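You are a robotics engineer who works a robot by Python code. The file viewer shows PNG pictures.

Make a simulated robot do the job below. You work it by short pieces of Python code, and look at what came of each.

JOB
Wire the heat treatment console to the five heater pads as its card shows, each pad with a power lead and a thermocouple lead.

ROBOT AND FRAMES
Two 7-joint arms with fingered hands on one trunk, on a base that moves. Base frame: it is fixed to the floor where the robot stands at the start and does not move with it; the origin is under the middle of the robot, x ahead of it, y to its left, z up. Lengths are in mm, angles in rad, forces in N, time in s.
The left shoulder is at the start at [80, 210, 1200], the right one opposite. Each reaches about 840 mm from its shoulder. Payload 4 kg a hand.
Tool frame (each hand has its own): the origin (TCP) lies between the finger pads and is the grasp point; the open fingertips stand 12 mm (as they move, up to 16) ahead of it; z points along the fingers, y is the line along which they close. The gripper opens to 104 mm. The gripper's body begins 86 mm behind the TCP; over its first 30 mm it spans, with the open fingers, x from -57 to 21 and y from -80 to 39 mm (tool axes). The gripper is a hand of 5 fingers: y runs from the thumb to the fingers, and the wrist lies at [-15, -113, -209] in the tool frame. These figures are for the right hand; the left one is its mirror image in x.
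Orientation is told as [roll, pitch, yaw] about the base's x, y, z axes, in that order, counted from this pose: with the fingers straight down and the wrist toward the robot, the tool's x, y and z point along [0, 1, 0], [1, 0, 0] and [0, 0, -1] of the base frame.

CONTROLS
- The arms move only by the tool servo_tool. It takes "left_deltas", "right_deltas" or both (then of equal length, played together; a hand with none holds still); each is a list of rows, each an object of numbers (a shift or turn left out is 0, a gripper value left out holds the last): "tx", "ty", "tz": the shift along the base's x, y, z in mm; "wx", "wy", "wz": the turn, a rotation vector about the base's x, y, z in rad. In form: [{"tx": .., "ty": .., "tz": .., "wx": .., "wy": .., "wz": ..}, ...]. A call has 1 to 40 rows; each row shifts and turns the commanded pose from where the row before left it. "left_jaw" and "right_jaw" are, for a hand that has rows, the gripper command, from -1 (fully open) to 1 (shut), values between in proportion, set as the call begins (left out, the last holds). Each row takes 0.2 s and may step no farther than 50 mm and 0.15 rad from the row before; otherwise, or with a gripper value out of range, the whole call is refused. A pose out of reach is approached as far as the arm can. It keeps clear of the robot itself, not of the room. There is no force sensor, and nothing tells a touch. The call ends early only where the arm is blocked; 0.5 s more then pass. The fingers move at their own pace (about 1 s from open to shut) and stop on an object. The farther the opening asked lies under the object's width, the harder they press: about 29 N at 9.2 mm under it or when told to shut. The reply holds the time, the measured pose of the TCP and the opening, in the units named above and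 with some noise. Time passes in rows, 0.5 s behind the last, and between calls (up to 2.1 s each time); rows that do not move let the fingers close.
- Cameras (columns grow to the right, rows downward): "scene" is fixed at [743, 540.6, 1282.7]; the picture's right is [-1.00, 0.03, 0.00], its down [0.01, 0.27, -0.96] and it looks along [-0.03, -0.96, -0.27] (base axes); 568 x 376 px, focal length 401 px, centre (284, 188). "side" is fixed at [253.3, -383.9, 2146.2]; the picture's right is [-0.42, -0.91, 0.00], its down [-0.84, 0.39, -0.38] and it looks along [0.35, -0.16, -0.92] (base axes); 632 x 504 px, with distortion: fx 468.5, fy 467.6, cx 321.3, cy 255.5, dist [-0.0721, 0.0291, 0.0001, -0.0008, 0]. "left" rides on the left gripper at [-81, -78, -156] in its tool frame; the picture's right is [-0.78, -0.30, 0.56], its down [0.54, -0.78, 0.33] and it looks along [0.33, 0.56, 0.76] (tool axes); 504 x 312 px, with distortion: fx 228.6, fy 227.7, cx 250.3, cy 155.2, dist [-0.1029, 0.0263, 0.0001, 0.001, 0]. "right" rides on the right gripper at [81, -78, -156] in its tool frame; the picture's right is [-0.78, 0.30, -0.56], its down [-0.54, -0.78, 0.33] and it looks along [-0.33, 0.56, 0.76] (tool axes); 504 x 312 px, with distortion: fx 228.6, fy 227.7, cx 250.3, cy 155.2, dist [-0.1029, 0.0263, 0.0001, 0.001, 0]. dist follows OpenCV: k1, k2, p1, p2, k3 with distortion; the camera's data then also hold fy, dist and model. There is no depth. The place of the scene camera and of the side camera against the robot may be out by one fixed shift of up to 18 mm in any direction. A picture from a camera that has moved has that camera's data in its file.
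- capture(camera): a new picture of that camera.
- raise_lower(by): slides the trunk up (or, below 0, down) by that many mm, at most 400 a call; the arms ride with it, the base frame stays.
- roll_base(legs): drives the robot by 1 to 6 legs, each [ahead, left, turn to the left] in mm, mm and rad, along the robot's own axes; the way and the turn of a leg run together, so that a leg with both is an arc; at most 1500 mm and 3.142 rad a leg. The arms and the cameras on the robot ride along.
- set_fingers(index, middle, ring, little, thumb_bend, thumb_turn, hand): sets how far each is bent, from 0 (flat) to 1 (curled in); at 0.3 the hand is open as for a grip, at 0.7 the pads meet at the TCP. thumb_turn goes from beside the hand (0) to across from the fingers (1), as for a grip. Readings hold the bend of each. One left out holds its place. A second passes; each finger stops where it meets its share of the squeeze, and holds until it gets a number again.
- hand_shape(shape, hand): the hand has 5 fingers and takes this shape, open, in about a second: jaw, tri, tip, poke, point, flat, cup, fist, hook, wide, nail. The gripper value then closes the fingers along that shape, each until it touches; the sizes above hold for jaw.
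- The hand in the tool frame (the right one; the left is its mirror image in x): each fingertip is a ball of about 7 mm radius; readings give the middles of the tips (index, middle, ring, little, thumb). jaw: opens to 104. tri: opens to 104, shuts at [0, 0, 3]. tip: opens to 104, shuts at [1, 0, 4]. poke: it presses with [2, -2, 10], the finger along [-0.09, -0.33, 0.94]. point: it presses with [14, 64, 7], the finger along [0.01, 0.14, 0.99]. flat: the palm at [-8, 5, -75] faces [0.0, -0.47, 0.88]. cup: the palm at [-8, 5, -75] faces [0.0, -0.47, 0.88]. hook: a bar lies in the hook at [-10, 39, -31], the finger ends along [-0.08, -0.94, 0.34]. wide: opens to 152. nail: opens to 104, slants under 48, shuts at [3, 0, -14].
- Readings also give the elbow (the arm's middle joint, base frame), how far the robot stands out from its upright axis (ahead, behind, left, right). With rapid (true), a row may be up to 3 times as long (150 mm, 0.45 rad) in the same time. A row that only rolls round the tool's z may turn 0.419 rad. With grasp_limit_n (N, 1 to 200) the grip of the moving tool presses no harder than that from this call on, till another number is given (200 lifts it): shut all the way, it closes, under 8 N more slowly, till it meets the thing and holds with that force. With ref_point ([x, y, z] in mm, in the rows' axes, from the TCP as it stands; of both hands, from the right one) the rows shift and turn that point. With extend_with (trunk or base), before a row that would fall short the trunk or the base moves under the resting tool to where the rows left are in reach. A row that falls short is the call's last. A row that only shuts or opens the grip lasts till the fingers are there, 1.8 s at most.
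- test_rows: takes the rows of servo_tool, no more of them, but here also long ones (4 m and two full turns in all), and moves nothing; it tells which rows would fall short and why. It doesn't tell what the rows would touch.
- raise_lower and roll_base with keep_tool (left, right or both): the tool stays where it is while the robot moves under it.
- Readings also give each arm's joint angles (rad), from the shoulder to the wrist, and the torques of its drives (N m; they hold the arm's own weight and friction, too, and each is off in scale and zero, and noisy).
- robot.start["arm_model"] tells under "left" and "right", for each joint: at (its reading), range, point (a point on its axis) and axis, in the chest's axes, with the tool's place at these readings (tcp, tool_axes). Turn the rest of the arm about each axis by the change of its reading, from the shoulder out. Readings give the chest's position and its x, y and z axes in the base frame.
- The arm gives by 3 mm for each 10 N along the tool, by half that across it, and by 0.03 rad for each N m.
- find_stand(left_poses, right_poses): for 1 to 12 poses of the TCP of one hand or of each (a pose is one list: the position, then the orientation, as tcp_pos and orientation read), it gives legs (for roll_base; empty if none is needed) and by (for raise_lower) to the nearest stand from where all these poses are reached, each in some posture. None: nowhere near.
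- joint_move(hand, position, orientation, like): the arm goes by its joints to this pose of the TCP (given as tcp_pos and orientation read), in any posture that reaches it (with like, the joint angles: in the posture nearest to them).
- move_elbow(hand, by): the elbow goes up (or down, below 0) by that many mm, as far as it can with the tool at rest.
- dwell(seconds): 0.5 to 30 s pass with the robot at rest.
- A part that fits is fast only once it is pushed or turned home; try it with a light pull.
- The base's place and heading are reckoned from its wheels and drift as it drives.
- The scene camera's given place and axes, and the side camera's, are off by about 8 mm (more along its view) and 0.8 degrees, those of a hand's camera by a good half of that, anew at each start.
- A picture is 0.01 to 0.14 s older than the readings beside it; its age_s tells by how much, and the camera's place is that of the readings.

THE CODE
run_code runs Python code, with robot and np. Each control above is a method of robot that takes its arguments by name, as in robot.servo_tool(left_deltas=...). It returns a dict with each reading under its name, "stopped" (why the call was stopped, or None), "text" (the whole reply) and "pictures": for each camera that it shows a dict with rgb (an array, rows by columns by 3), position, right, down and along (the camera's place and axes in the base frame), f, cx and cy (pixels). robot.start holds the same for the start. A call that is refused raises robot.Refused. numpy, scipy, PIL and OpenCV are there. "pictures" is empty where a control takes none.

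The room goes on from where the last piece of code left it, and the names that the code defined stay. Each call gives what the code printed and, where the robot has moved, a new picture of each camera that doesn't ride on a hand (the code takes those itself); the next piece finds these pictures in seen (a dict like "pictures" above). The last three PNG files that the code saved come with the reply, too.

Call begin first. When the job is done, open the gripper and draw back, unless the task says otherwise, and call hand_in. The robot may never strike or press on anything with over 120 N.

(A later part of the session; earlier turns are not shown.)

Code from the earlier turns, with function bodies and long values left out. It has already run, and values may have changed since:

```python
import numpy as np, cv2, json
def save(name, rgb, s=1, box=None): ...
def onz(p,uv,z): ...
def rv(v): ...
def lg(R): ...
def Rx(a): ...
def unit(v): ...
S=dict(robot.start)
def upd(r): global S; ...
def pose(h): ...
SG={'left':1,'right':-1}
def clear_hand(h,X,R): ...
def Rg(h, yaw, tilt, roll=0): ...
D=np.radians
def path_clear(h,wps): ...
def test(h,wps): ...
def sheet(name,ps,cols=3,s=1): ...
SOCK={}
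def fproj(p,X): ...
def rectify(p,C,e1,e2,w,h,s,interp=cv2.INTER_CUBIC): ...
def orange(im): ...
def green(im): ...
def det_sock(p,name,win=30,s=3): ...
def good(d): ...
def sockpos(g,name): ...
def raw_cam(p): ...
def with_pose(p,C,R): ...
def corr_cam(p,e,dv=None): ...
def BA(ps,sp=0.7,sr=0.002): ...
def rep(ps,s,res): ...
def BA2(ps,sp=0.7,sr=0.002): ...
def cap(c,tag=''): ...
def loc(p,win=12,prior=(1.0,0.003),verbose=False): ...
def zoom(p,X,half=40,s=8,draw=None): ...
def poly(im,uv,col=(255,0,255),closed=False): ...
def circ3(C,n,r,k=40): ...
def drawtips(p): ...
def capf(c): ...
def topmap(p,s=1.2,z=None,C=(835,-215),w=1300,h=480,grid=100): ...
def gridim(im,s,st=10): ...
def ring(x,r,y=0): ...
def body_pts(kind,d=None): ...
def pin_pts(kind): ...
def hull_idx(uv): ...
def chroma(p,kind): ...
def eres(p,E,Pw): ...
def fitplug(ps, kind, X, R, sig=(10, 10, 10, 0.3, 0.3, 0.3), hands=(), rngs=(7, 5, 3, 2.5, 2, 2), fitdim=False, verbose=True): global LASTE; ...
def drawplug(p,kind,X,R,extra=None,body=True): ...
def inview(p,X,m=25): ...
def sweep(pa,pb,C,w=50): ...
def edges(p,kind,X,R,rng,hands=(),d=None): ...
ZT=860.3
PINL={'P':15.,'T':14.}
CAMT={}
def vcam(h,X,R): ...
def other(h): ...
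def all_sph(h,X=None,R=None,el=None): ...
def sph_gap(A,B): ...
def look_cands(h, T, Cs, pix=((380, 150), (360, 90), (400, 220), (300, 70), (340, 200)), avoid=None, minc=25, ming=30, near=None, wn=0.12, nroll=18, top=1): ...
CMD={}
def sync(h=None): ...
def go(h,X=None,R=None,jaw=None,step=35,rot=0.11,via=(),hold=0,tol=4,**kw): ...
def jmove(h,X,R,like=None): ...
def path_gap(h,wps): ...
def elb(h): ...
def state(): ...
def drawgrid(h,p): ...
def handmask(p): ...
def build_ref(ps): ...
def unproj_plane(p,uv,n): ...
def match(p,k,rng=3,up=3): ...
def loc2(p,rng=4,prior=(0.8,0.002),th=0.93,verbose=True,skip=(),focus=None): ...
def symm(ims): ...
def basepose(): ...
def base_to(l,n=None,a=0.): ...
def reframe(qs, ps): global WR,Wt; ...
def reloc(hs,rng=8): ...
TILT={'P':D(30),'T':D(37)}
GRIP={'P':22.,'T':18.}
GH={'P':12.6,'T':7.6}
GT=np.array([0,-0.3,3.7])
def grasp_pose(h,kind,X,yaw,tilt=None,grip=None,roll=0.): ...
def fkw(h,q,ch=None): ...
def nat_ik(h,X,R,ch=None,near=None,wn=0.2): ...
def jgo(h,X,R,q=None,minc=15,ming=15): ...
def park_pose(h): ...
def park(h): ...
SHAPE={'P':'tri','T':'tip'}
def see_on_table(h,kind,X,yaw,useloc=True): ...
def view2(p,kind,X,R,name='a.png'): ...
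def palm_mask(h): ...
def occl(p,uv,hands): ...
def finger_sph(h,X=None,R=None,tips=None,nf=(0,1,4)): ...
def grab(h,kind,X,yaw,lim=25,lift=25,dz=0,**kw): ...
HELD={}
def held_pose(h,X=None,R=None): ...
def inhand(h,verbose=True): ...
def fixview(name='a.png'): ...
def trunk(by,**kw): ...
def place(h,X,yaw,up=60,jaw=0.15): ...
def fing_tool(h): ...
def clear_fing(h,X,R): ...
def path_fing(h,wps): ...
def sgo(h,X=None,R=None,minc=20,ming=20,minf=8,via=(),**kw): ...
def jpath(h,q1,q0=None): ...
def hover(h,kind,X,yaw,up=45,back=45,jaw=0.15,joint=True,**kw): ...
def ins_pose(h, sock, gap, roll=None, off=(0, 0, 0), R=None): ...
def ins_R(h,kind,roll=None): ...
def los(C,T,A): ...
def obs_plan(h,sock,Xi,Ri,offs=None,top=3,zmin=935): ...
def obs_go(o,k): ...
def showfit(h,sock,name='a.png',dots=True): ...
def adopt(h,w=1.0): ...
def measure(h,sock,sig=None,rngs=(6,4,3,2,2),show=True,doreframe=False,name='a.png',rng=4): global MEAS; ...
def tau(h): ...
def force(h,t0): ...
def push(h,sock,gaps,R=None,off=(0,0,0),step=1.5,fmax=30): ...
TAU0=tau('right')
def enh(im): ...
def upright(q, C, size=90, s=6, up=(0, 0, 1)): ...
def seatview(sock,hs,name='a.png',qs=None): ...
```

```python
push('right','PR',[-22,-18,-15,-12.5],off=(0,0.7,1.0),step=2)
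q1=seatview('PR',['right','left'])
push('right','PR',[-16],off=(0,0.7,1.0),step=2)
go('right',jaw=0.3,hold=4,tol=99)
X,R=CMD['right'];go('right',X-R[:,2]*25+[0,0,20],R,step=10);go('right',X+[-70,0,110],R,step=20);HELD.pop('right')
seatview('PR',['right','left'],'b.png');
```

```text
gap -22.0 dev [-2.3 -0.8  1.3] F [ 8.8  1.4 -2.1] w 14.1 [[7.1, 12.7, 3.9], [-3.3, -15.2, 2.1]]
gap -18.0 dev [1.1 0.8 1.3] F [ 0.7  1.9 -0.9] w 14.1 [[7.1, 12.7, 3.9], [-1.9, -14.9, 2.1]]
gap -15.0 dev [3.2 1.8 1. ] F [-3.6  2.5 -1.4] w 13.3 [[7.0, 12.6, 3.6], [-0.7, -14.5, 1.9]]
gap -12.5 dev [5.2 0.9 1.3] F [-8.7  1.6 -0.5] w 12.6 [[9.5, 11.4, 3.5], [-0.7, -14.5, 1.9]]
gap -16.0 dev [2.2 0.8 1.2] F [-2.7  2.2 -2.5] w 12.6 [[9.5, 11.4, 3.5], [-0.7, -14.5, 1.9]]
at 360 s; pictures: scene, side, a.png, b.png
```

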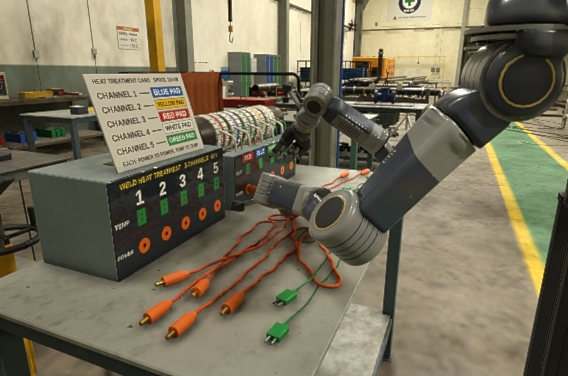

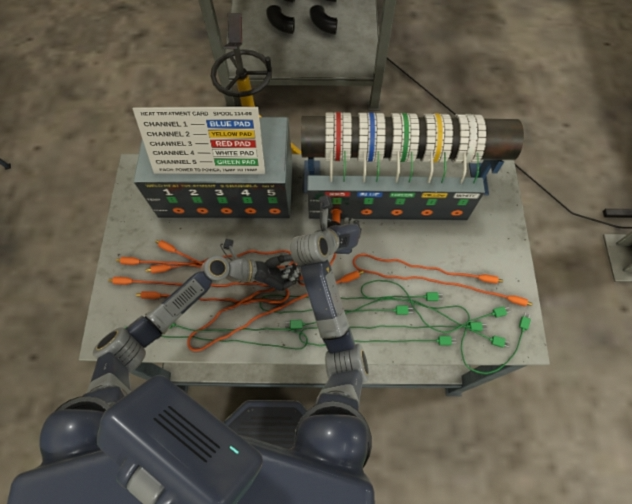

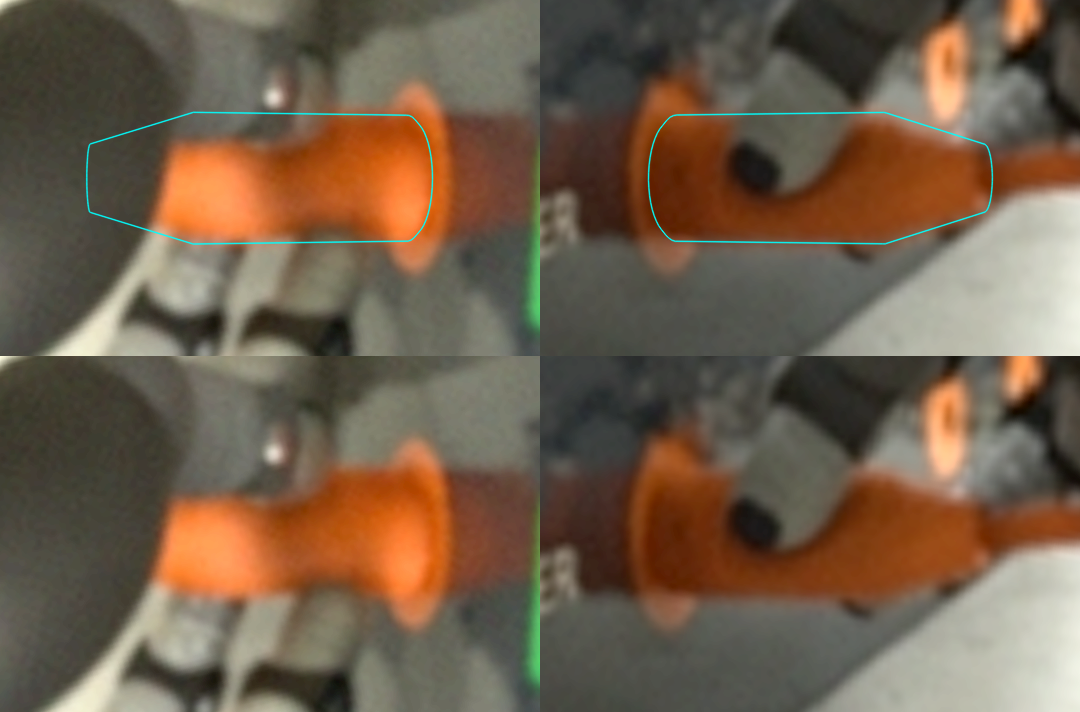

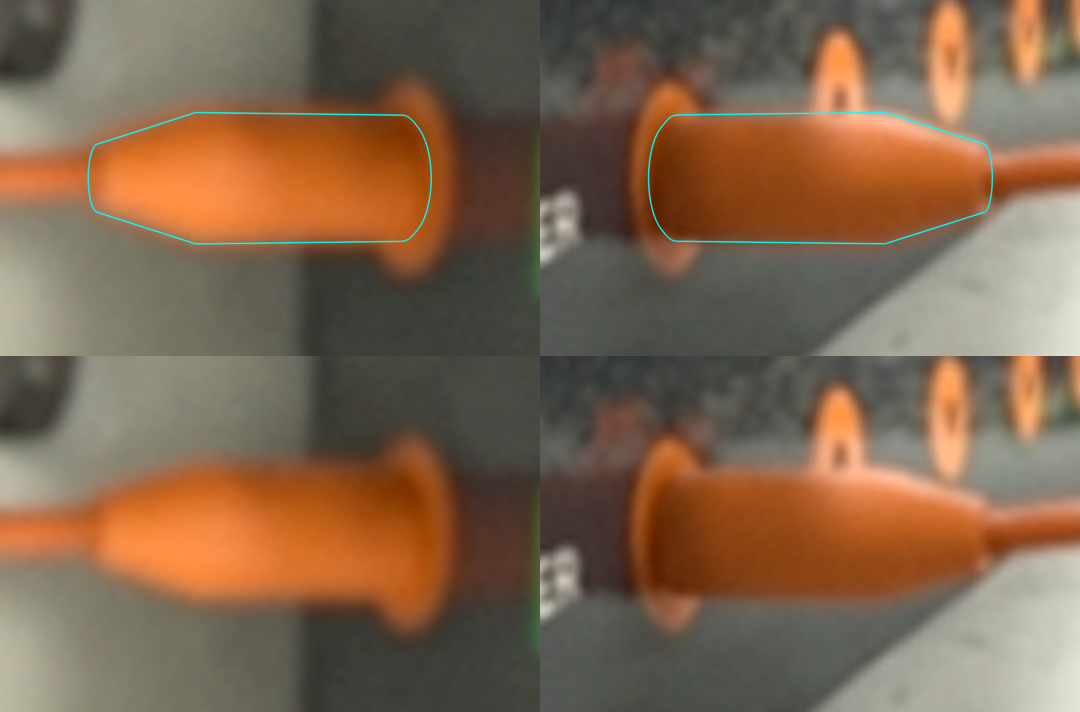

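```python
DONE=['PR']
def obs_back(o):
    X,R=CMD[o];sgo(o,X+[-20,SG[o]*70,60],R,ming=10);park(o)
def mapview(name='a.png',s=1.2):
    save(name,topmap(capf('side'),s))
sgo('right',CMD['right'][0]+[-60,0,60])
obs_back('left');park('right');mapview()
```

```text
at 370 s; pictures: scene, side, a.png
```

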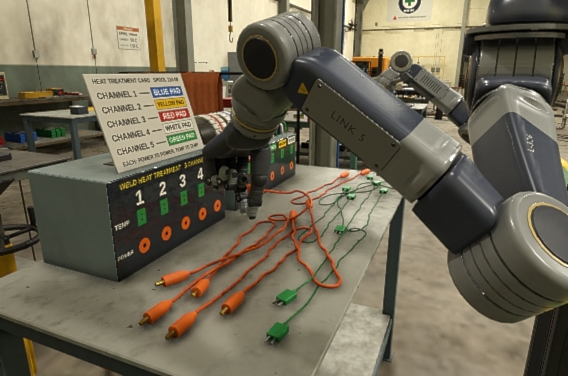

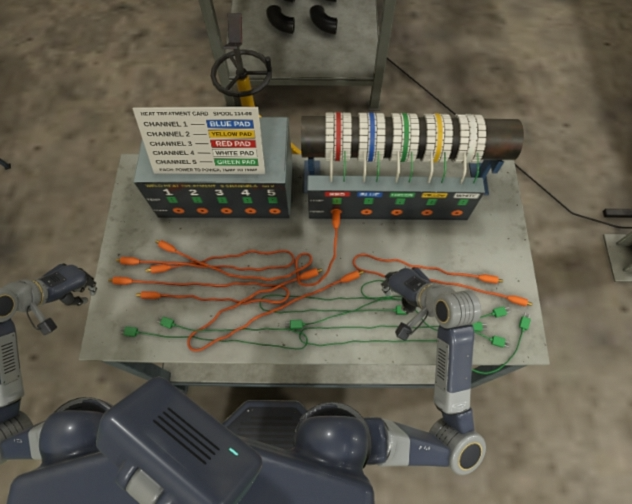

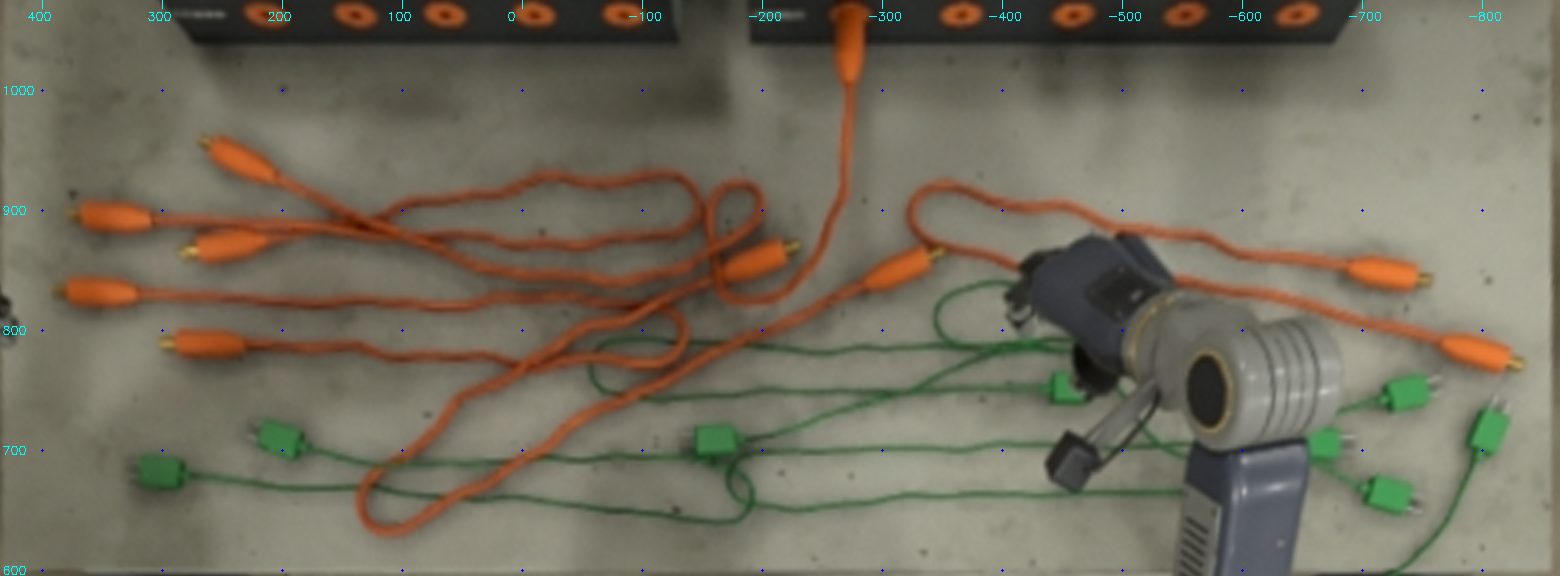

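```python
base_to(-200)
hover('left','P',(867,-216),D(-68),up=90,back=70,jaw=0.8)
reloc(['left'])
p=cap('left');q=loc2(p)
save('a.png',p['rgb'],2)
save('b.png',topmap(q,3,C=(880,-200),w=360,h=260,z=868,grid=50))
```

```text
base [315.215, -201.11, -0.005] dt 2.4
q=[0.7, 0.24, -1.09, 1.78, 0.02, -1.1, 1.04] m=0.78 cl=120 cb=47 el=[433.0, 64.0, 967.0]
posture differs [0.73, 0.73, -1.28, 1.96, 0.31, -1.39, 1.38] [0.53, 0.5, -0.96, 1.94, 0.16, -1.44, 1.15]
loc2 left 27  med 0.07 max 0.32 [-0.7 -1.3 -1.3] [ 1.2 -2.2  2.4]
reframe [0.6 0.4 0.2] yaw -0.0017
loc2 left 27  med 0.07 max 0.33 [-0.1 -0.4 -0.9] [ 1.1 -1.4  0.7]
at 381 s; pictures: scene, side, a.png, b.png
```

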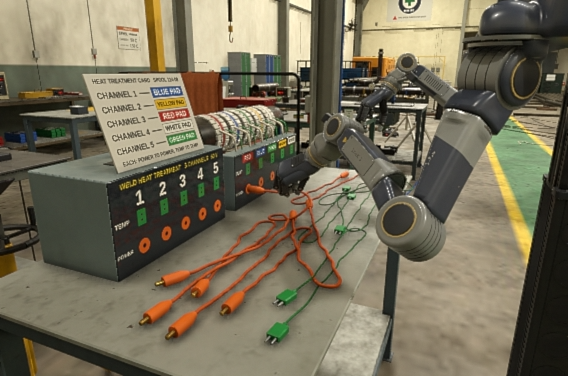

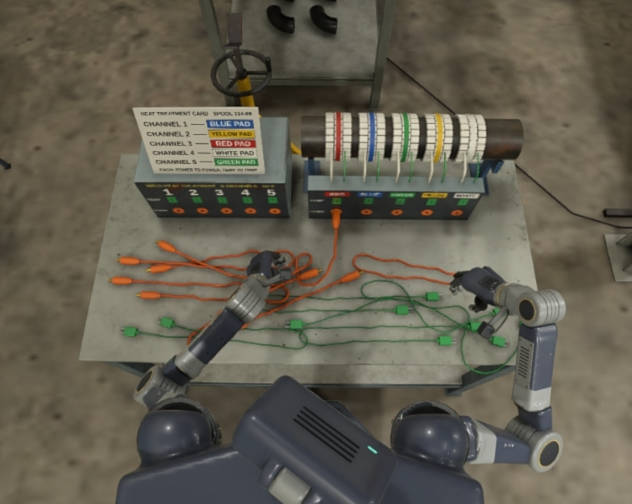

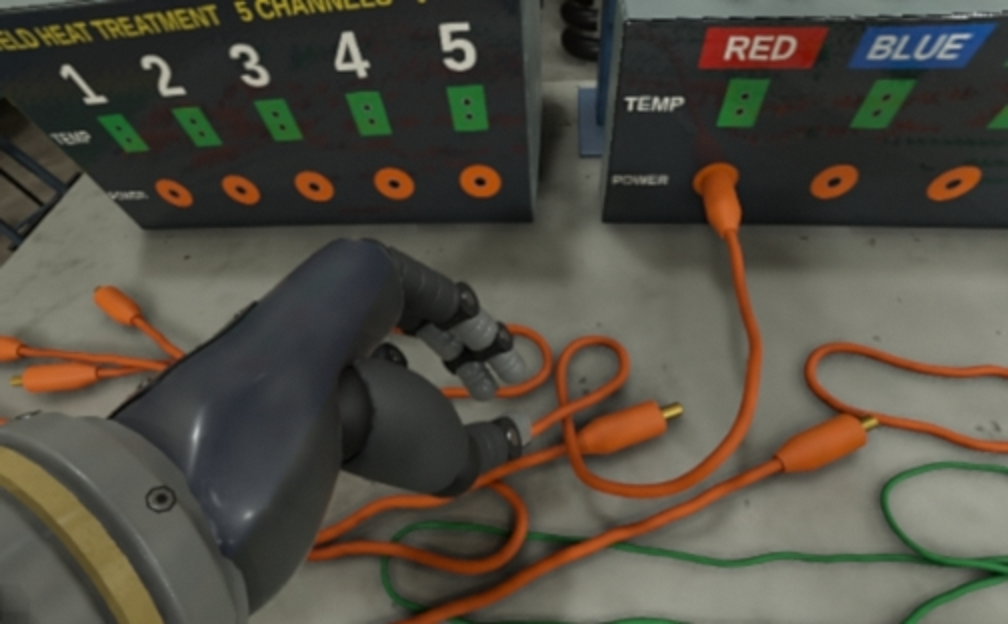

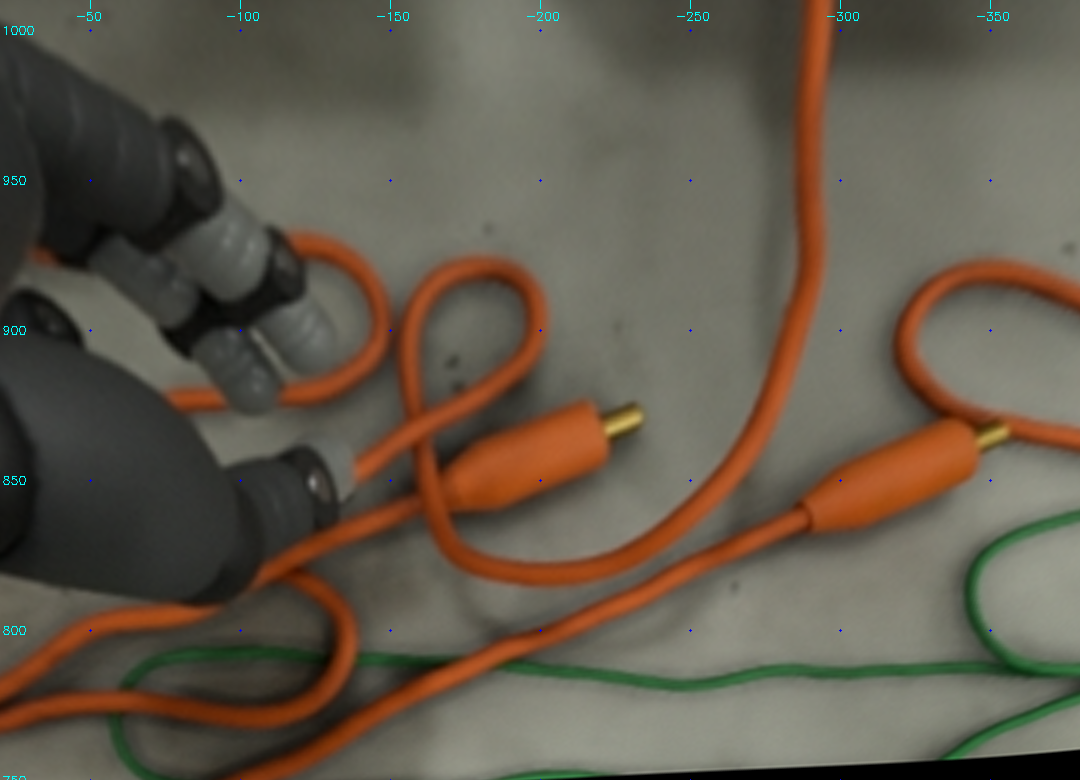

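```python
def cable_grab(h,X,yaw,tilt=D(25),jaw=0.5,lim=15,zc=7.0):
    if S[h+'_shape']!='tip': upd(robot.hand_shape(shape='tip',hand=h))
    go(h,jaw=jaw,hold=3)
    R=Rg(h,yaw,tilt);Xg=np.array([X[0],X[1],ZT+zc])-R@GT
    sgo(h,Xg+[0,0,45],R,minc=3,hold=1);go(h,Xg,R,step=10,hold=2);print('down err',pose(h)[0]-Xg)
    go(h,jaw=1,hold=6,grasp_limit_n=lim);print('width',S[h+'_gripper_width'],[S[h+'_fingertips'][i] for i in(0,4)])
    return Xg,R
print(onz(q,(622/2,360/2),864.5),onz(q,(563/2,375/2),864.5))
Xg,R=cable_grab('left',onz(q,(622/2,360/2),864.5),D(-15))
go('left',Xg+[0,0,55],step=10,hold=1);print(S['left_gripper_width'])
p=cap('left');save('a.png',p['rgb'],1.5)
sgo('left',Xg+[85,15,55],step=12,hold=2)
p=cap('left');save('b.png',p['rgb'],1.5)
```

```text
[ 906.7 -198.8  864.5] [ 893.8 -158.3  864.5]
down err [ 0.3 -0.8  1.2]
width 0.0 [[-1.5, 3.1, 4.1], [-0.4, -10.6, 2.9]]
0.0
at 394 s; pictures: scene, side, a.png, b.png
```

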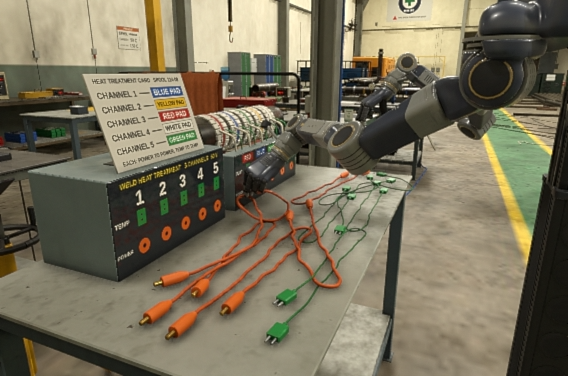

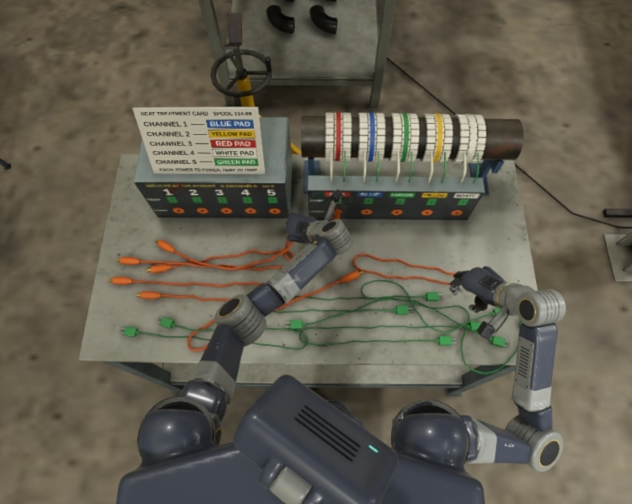

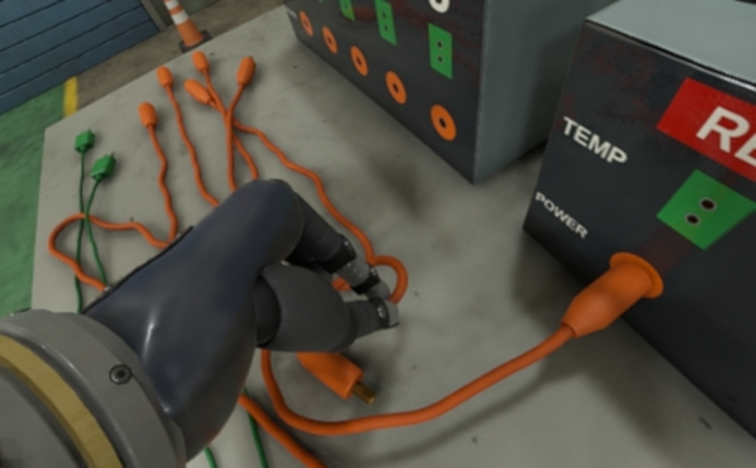

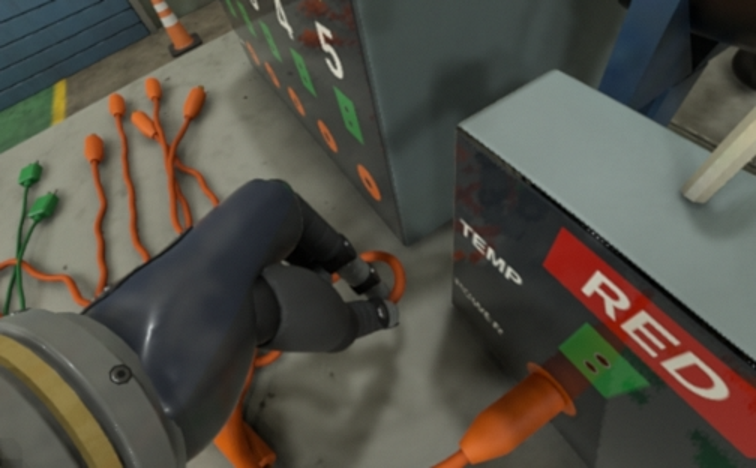

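```python
go('left',Xg+[88,20,2],step=10,hold=1);go('left',jaw=0.5,hold=4);go('left',Xg+[80,20,60],step=12)
hover('left','T',(867,-216),D(-68),up=110,back=90,jaw=0.8,joint=False)
p=cap('left');q=loc2(p)
save('a.png',p['rgb'],2)
```

```text
loc2 left 30  med 0.06 max 0.47 [-0.7  0.2  0.5] [ 1.6 -2.4  2.3]
at 404 s; pictures: scene, side, a.png
```

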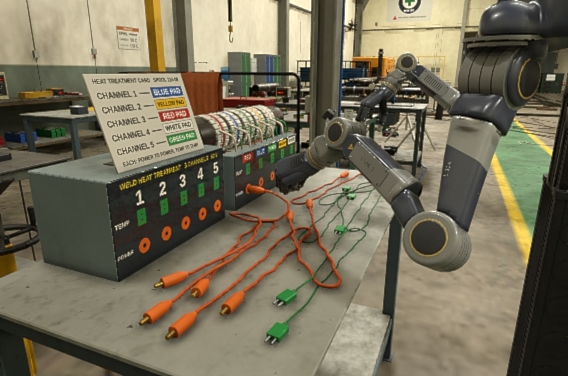

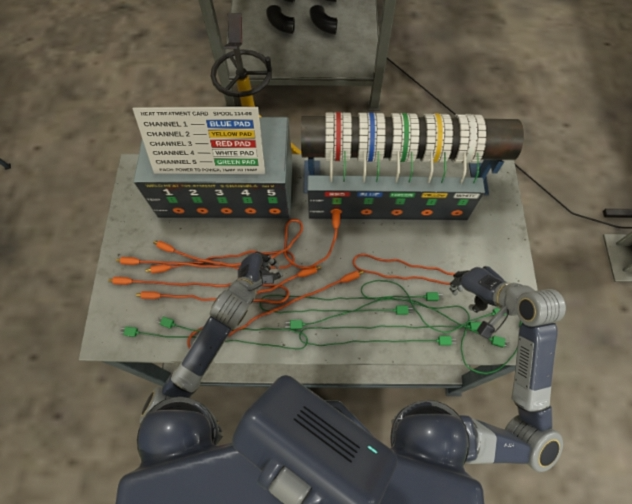

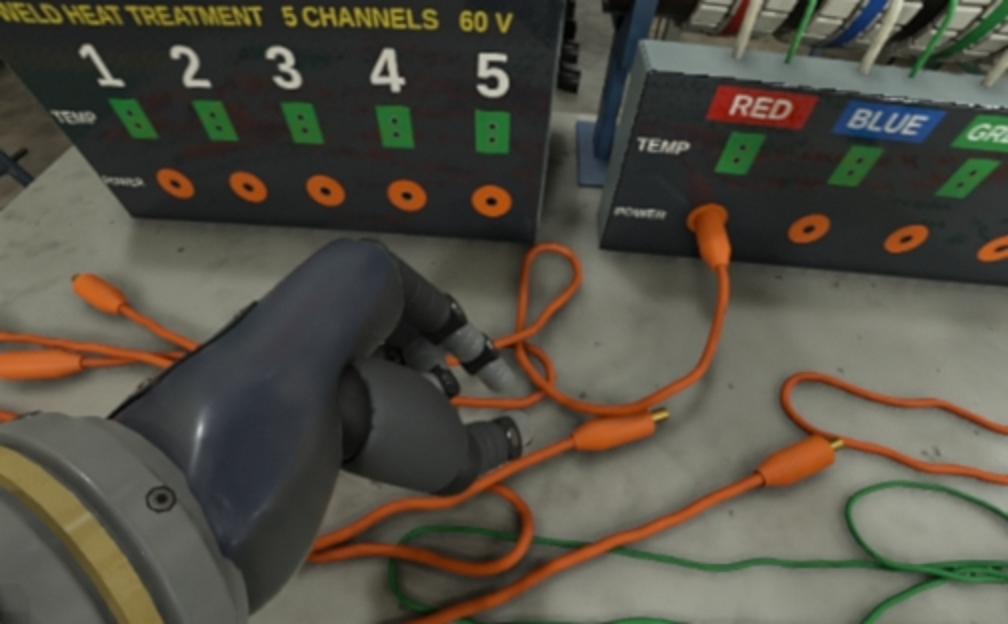

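```python
TILT['P']=D(28)
def pick(h,kind,X,yaw,jaw=0.25,joint=True,rel=True,grip=None,roll=0.,tilt=None,lim=200,dz=0,back=45,up=45,mine=60,maxd=15,do=True):
    hover(h,kind,X,yaw,jaw=jaw,joint=joint,back=back,up=up,roll=roll,tilt=tilt)
    if rel: reloc([h])
    Xp,yw,p,Rp=see_on_table(h,kind,X,yaw)
    im1=zoom(p,Xp-Rp[:,0]*15,50,4,drawplug(p,kind,Xp,Rp));ne=len(LASTE[0]['t'])
    global PK;PK=(Xp,yw)
    if ne<mine or np.linalg.norm(Xp[:2]-np.array(X[:2]))>maxd or not do:
        view2(p,kind,Xp,Rp);print('look first');return False
    grab(h,kind,Xp,yw,lim=lim,grip=grip,roll=roll,tilt=tilt,dz=dz)
    q=cap(h);Xh,Rh=held_pose(h);q=with_pose(q,CMD[h][0]+CMD[h][1]@CAMT[h][0],CMD[h][1]@CAMT[h][1])
    sheet('p.png',[im1,zoom(q,Xh-Rh[:,0]*15,50,4,drawplug(q,kind,Xh,Rh))],2)
    return True
sgo('left',CMD['left'][0]+[0,0,30])
base_to(-400)
pick('left','P',(860,-340),D(-68),jaw=0.3,grip=24,dz=-0.5,back=35)
state()
```

```text
base [322.495, -397.568, -0.009] dt 2.6
q=[0.75, 0.2, -0.98, 1.81, 0.08, -1.13, 0.85] m=0.75 cl=119 cb=40 el=[428.0, -143.0, 962.0]
loc2 left 18  med 0.07 max 0.25 [-0.7 -2.  -0. ] [ 1.7 -2.2  0.8]
reframe [ 0.5  1.6 -0.2] yaw -0.0005
loc2 left 18  med 0.07 max 0.26 [-0.2 -0.3 -0.2] [ 1.7 -1.8  0.2]
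fit [ 859.  -336.6  871.2] axis [0.406, -0.914, 0.001] [(89, 113, 0.15)] 
yaw -66.0
down err [-1.2 -0.4  1. ]
width 15.0 [[-10.8, 12.5, 2.7], [4.6, 16.7, 3.6], [-0.9, -13.5, 1.8]]
width 15.2 [[-9.5, 11.1, 3.2], [16.0, 12.4, 3.7], [-6.8, -9.6, -0.6]]
left [ 848.7 -313.1  901. ] [0.55, 0.22, -0.87, 1.76, -0.0, -1.13, 0.97] el [ 438.6 -149.6  962.9] w 15.2
right [ 724.2 -771.8 1080.4] [1.51, 1.08, -1.0, 1.82, 1.48, -1.63, -0.47] el [ 398.  -872.2 1110.9] w 37.0
chest [ 324.4 -401.7 1259.2]
at 419 s; pictures: scene, side, p.png
```

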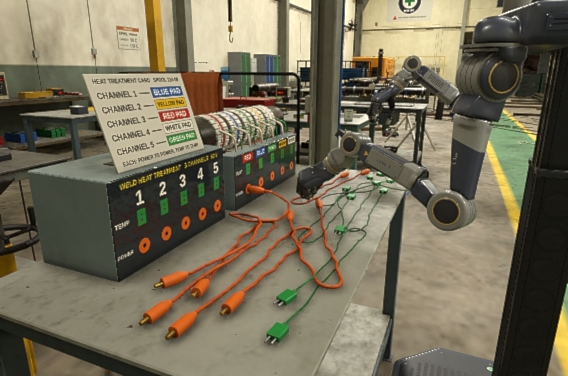

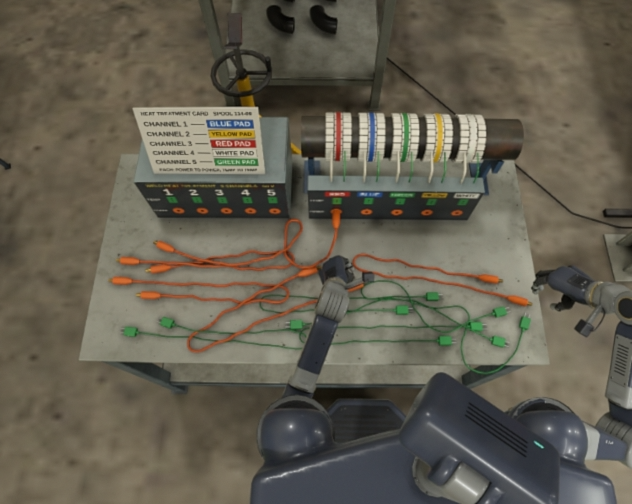

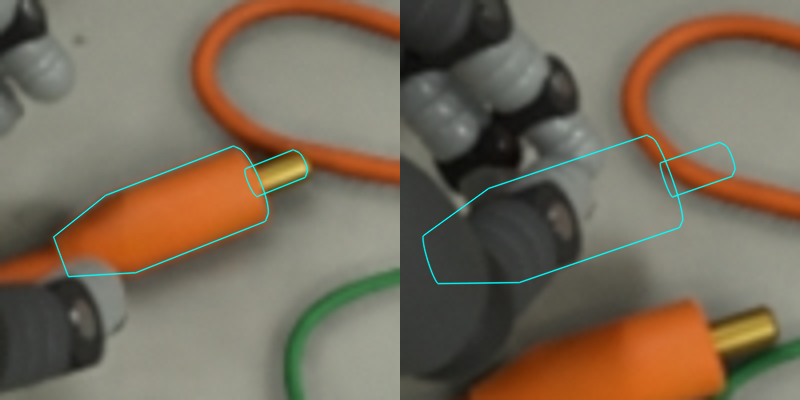

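```python
HELD.pop('left')
go('left',CMD['left'][0]+[0,0,30],step=10);go('left',jaw=0.25,hold=4)
hover('left','P',(830,-345),D(-70),jaw=0.25,joint=False,back=45,up=60)
p=cap('left');save('a.png',p['rgb'],2);print(S['left_fingertips'])
```

```text
[[-9.2, 25.6, 4.1], [7.7, 28.2, 3.4], [25.4, -6.4, -55.0], [35.8, -8.1, -61.8], [0.6, -27.9, 3.0]]
at 424 s; pictures: scene, side, a.png
```

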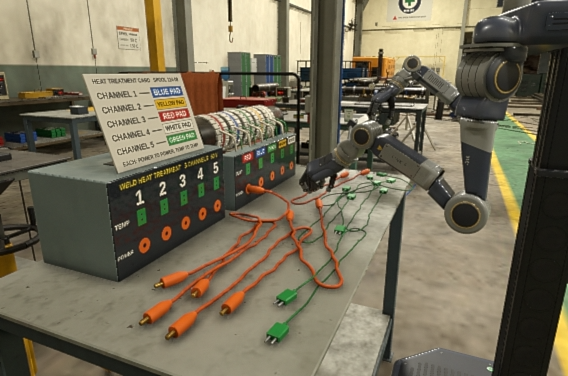

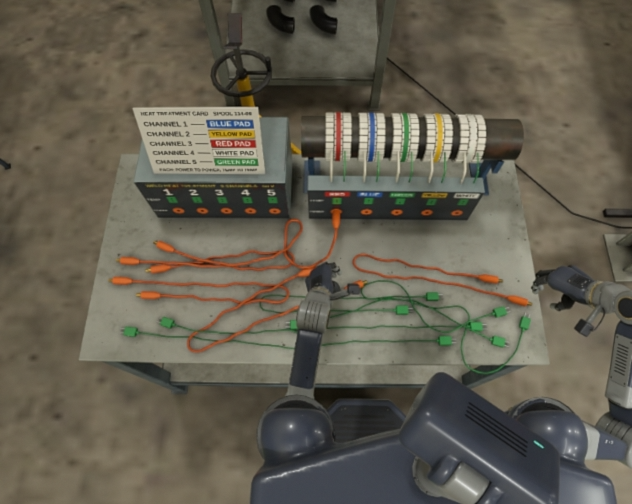

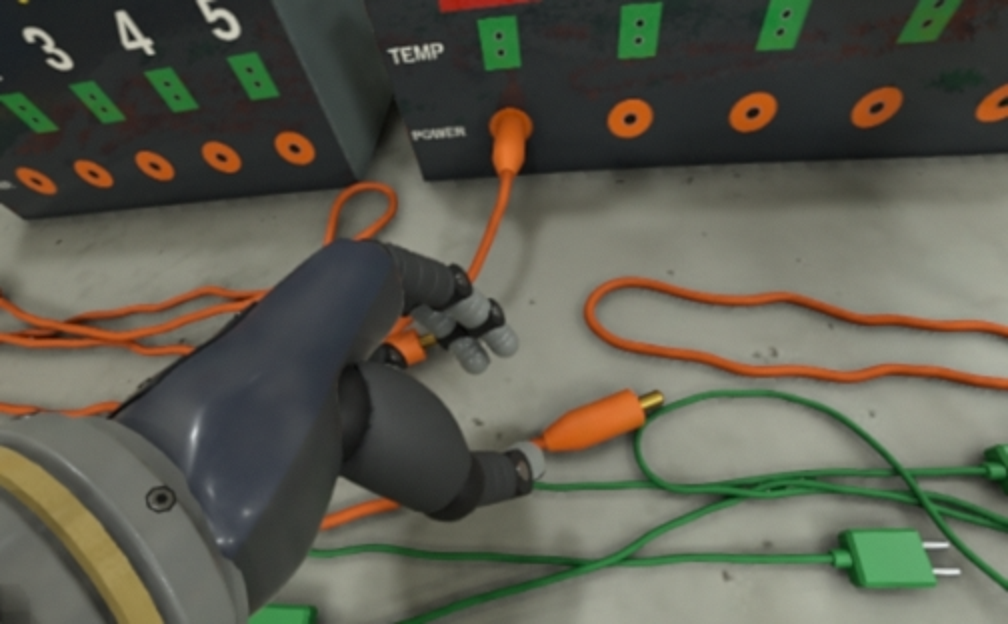

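```python
SHAPE['P']='tip';GH['P']=10.4;TILT['P']=D(33);GRIP['P']=25.
Xe=onz(p,(637/2,409/2),871);Xb=onz(p,(545/2,442/2),871);ye=np.arctan2(*(Xe-Xb)[[1,0]]);print(Xe,np.degrees(ye))
ok=pick('left','P',Xe,ye,jaw=0.25,joint=False,rel=False,lim=25,back=45)
if ok:
    sgo('left',CMD['left'][0]+[0,0,110],step=20,hold=5);im2,_,_=inhand('left');print(S['left_fingertips']);sheet('a.png',[im2],1)
```

```text
[ 828.1 -348.2  871. ] -69.96418100846482
loc2 left 16  med 0.05 max 0.16 [-1.7 -0.2 -0.7] [1.2 0.6 0.5]
fit [ 831.9 -346.9  871.2] axis [0.371, -0.929, -0.006] [(102, 111, 0.15)] 
yaw -68.2
down err [-0.1  1.5  0.3]
width 15.4 [[-0.8, 13.3, 3.9], [7.7, -2.8, -58.8], [0.8, -15.7, 2.2]]
width 15.4 [[-0.8, 13.3, 3.9], [7.7, -2.8, -58.8], [-1.1, -15.7, 2.6]]
in hand: shift [0.  2.9 0.2] turn deg [ -0.3 -11.    4. ] edges 39 w 15.3
[[-0.8, 13.3, 3.9], [7.7, -2.7, -59.2], [25.0, -4.8, -64.9], [36.7, -6.2, -70.3], [-1.5, -15.8, 2.9]]
at 436 s; pictures: scene, side, p.png, a.png
```

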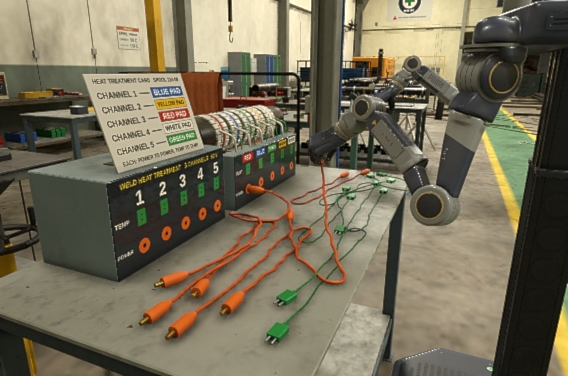

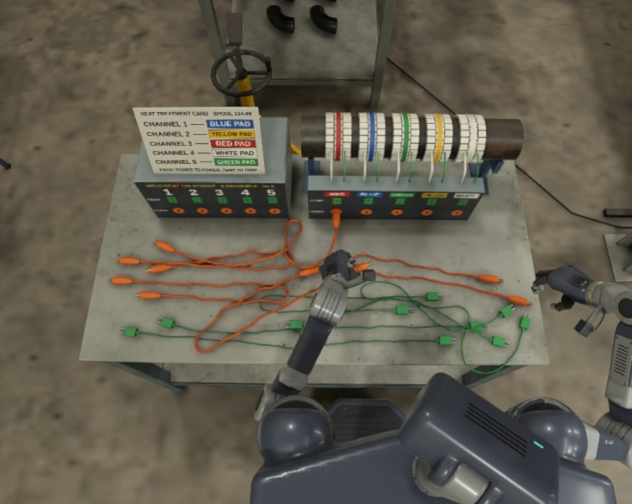

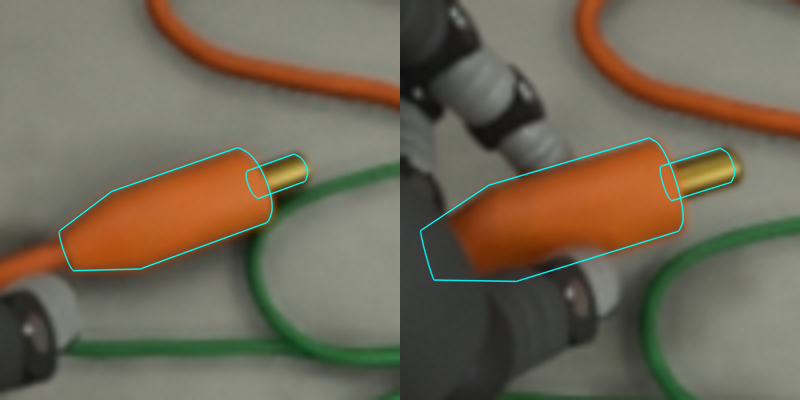

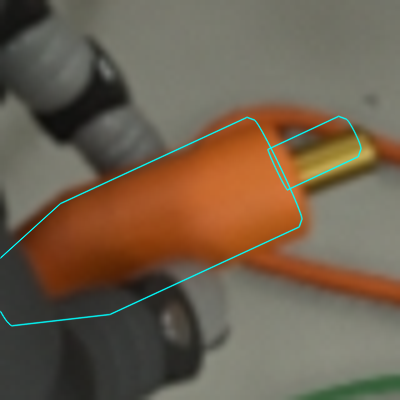

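```python
def approach(h,sock,dl=None,zc=None,roll=None,step=22):
    k=HELD[h][0];dl=(230 if k=='P' else 30) if dl is None else dl
    X,R=ins_pose(h,sock,70,roll=roll);lb=SOCK[sock][1]-SG[h]*dl
    z=max(CMD[h][0][2],X[2]+60) if zc is None else zc
    # turn toward the panel while the base drives, so that the hand ends before the socket
    dlb=lb-basepose()[1]
    Xm=np.array([min(X[0]-20,CMD[h][0][0]+60),X[1]-dlb,z])
    return X,R,lb,Xm
X,R,lb,Xm=approach('left','PG');print(X,lb,Xm,CMD['left'][0])
# drive in two parts and let the arm go the other way, so the plug moves straight to the socket
def carry(h,X,R,lb,step=22):
    X0,Ra=CMD[h];l0=basepose()[1];n=max(1,int(np.ceil(abs(lb-l0)/150)));w=lg(R@Ra.T)
    for i in range(1,n+1):
        Xi=X0+(X-X0)*i/n;Ri=rv(w*i/n)@Ra;li=l0+(lb-l0)*i/n;d=li-basepose()[1]
        sgo(h,Xi-[0,d,0],Ri,step=step);base_to(li)
    sgo(h,X,R,step=step)
carry('left',X+[-20,0,60],R,lb)
sgo('left',X+[20,0,10],R,step=15,hold=2)
Xi,Ri=ins_pose('left','PG',-15);c=obs_plan('left','PG',Xi,Ri,top=2)
obs_go('right',c[0])
X,R=ins_pose('left','PG',25);sgo('left',X,R,step=10,hold=2)
measure('left','PG',doreframe=True,rng=7,sig=(4,4,6,.01,.4,.2),rngs=(10,8,6,4,3,2,2));state()
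```

```text
[ 928.  -451.1  912.4] -682.0367904761807 [ 882.2 -168.5 1008.8] [ 822.2 -321.7 1008.8]
base [322.488, -539.141, -0.007] dt 2.5
base [317.033, -682.58, -0.004] dt 2.5
0.53 [ 882.7 -546.2  948.3] [-2.16, 1.16, 2.21] q=[0.28, 0.84, -1.3, 1.01, 2.02, -0.72, 2.09] m=0.85 cl=97 cb=107 el=[603.0, -968.0, 1056.0] c 36 g 37 [-110. -290.   50.] (380, 150) (36, 37, 948)
0.6 [ 875.8 -566.3  955.6] [-0.44, 1.54, -2.26] q=[0.2, 0.72, -0.89, 1.2, 1.18, -1.04, 2.29] m=0.71 cl=128 cb=78 el=[578.0, -941.0, 1026.0] c 59 g 46 [-110. -290.  130.] (380, 150) (59, 46, 956)
loc [(7, [-0.6, -0.7, -0.2]), (11, [1.3, 0.8, -0.4])] reframe [-0.5 -0.2 -0. ] yaw 0.0006
TIP [-25.6  -2.7   3.1] yaw -2.7 pitch 4.0  hand-cmd [-1.  -0.5  0.2] edges [59, 54] w 14.9
left [ 973.6 -451.1  913.5] [0.23, 0.7, -0.57, 1.2, -0.19, -1.48, 2.12] el [ 569.4 -418.8 1019. ] w 14.9
right [ 884.2 -545.5  947.2] [0.26, 0.79, -1.2, 1.02, 1.91, -0.76, 2.12] el [ 593.3 -963.3 1042.2] w 9.2
chest [ 321.8 -678.1 1259.2]
at 456 s; pictures: scene, side, a.png
```

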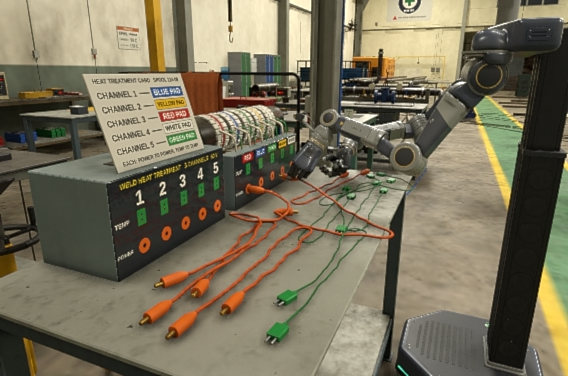

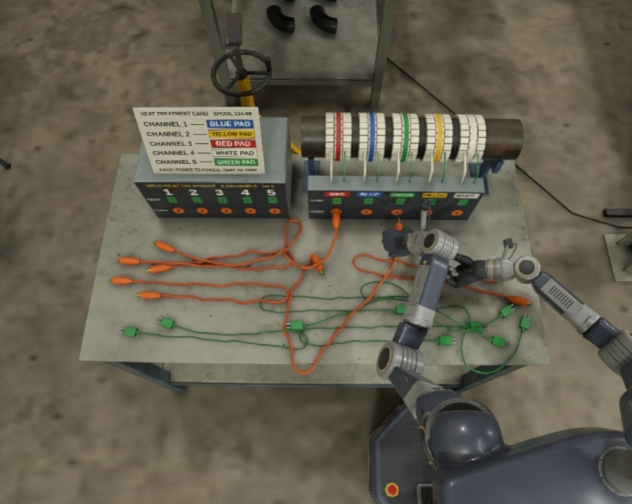

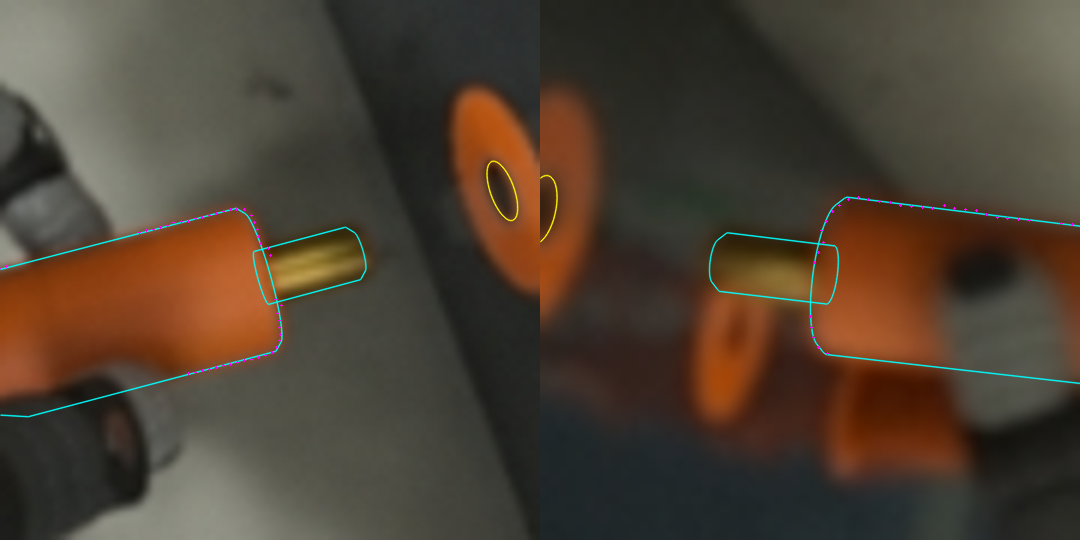

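```python
def align(h,sock,gaps=(10,6),tol=0.7,atol=2.0,roll=None,maxit=5,name='a.png'):
    for i in range(maxit):
        adopt(h,1.0 if i==0 else 0.8)
        X,R=ins_pose(h,sock,gaps[min(i,len(gaps)-1)],roll=roll);sgo(h,X,R,step=6,rot=0.05,hold=3,minc=3,minf=2)
        measure(h,sock,show=False,rngs=(4,3,2,2));a=MEAS['R'][:,0]
        rl=abs(np.degrees(np.arctan(MEAS['R'][1,1]/MEAS['R'][2,1]))) if sock[0]=='T' else 0
        if i>=len(gaps)-1 and np.linalg.norm(MEAS['tip'][1:])<tol and np.degrees(np.linalg.norm(a[1:]))<atol and rl<2.5: break
    showfit(h,sock,name);adopt(h,0.7)
    X,R=ins_pose(h,sock,-PINL[sock[0]],roll=roll);print('tilt %.0f'%np.degrees(np.arcsin(R[0,2])),'clear seated %.0f %.0f'%(clear_hand(h,X,R),clear_fing(h,X,R)))
    return np.linalg.norm(MEAS['tip'][1:])<tol*1.3
def push(h,sock,gaps,R=None,off=(0,0,0),step=1.5,fmax=30):
    R=CMD[h][1] if R is None else R;global PLOG;out=[];ok=True
    for g in gaps:
        X,_=ins_pose(h,sock,g,R=R,off=off);go(h,X,R,step=step,hold=1,tol=99);F=force(h,TAU0);dv=pose(h)[0]-X
        PLOG.append((g,dv,F));out.append('%.0f:%.1f/%.0f(%.0f,%.0f)'%(-g,dv[0],F[0],F[1],F[2]))
        if F[0]>fmax: out.append('LIMIT');ok=False;break
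    print('depth:dev/F',' '.join(out),'w',S[h+'_gripper_width'],np.array(S[h+'_fingertips'])[[0,4]].tolist());return ok
def enter(h,sock,roll=None,gaps=(0,-2,-4,-6,-8),fmax=12):
    global TAU0,PLOG;PLOG=[]
    X,R=ins_pose(h,sock,3,roll=roll);go(h,X,R,step=2,rot=0.03,hold=2);TAU0=tau(h)
    return push(h,sock,gaps,fmax=fmax)
if align('left','PG'):
    if enter('left','PG'):
        push('left','PG',np.arange(-10,-30.1,-2),fmax=23)
    seatview('PG',['left','right'],'b.png')
```

```text
loc [(5, [-1.0, -1.0, -0.6]), (10, [1.0, 0.6, -0.1])] TIP [-10.3  -1.8   1.7] yaw -1.6 pitch 0.4  hand-cmd [-0.5 -0.6  1.4] edges [63, 62] w 15.0
loc [(3, [-1.5, -1.6, -1.5]), (8, [0.9, 0.5, -0.0])] TIP [-4.9  0.7  0.3] yaw -0.1 pitch 0.2  hand-cmd [-0.4 -0.1  1.3] edges [67, 54] w 14.5
loc [(3, [-1.2, -0.1, -0.8]), (9, [0.9, 0.5, -0.0])] TIP [-5.4  1.   0.5] yaw 1.1 pitch 2.4  hand-cmd [-0.6 -0.3  0.6] edges [67, 55] w 14.1
loc [(3, [-0.5, -1.1, -1.6]), (8, [0.9, 0.5, -0.0])] TIP [-5.8  0.3  0.2] yaw 0.5 pitch 0.9  hand-cmd [-0.5 -0.4  0.6] edges [67, 56] w 14.1
tilt 27 clear seated 32 16
depth:dev/F 0:-1.0/-0(0,0) 2:0.7/1(0,-0) 4:-0.4/3(0,-0) 6:-2.6/5(0,-0) 8:-2.6/6(1,-1) w 14.2 [[0.0, 13.7, 5.2], [-0.7, -15.5, 3.3]]
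depth:dev/F 10:-1.9/5(1,-0) 12:-2.1/7(1,-0) 14:-3.5/9(0,-1) 16:-4.4/12(0,-1) 18:-5.4/14(0,-1) 20:-6.7/18(1,-2) 22:-6.8/15(1,-1) 24:-7.3/19(1,-2) 26:-7.7/19(0,-3) 28:-8.4/21(-0,-4) 30:-10.1/23(-0,-4) w 14.4 [[0.0, 13.7, 5.2], [7.2, -15.4, 1.0]]
at 486 s; pictures: scene, side, a.png, b.png
```

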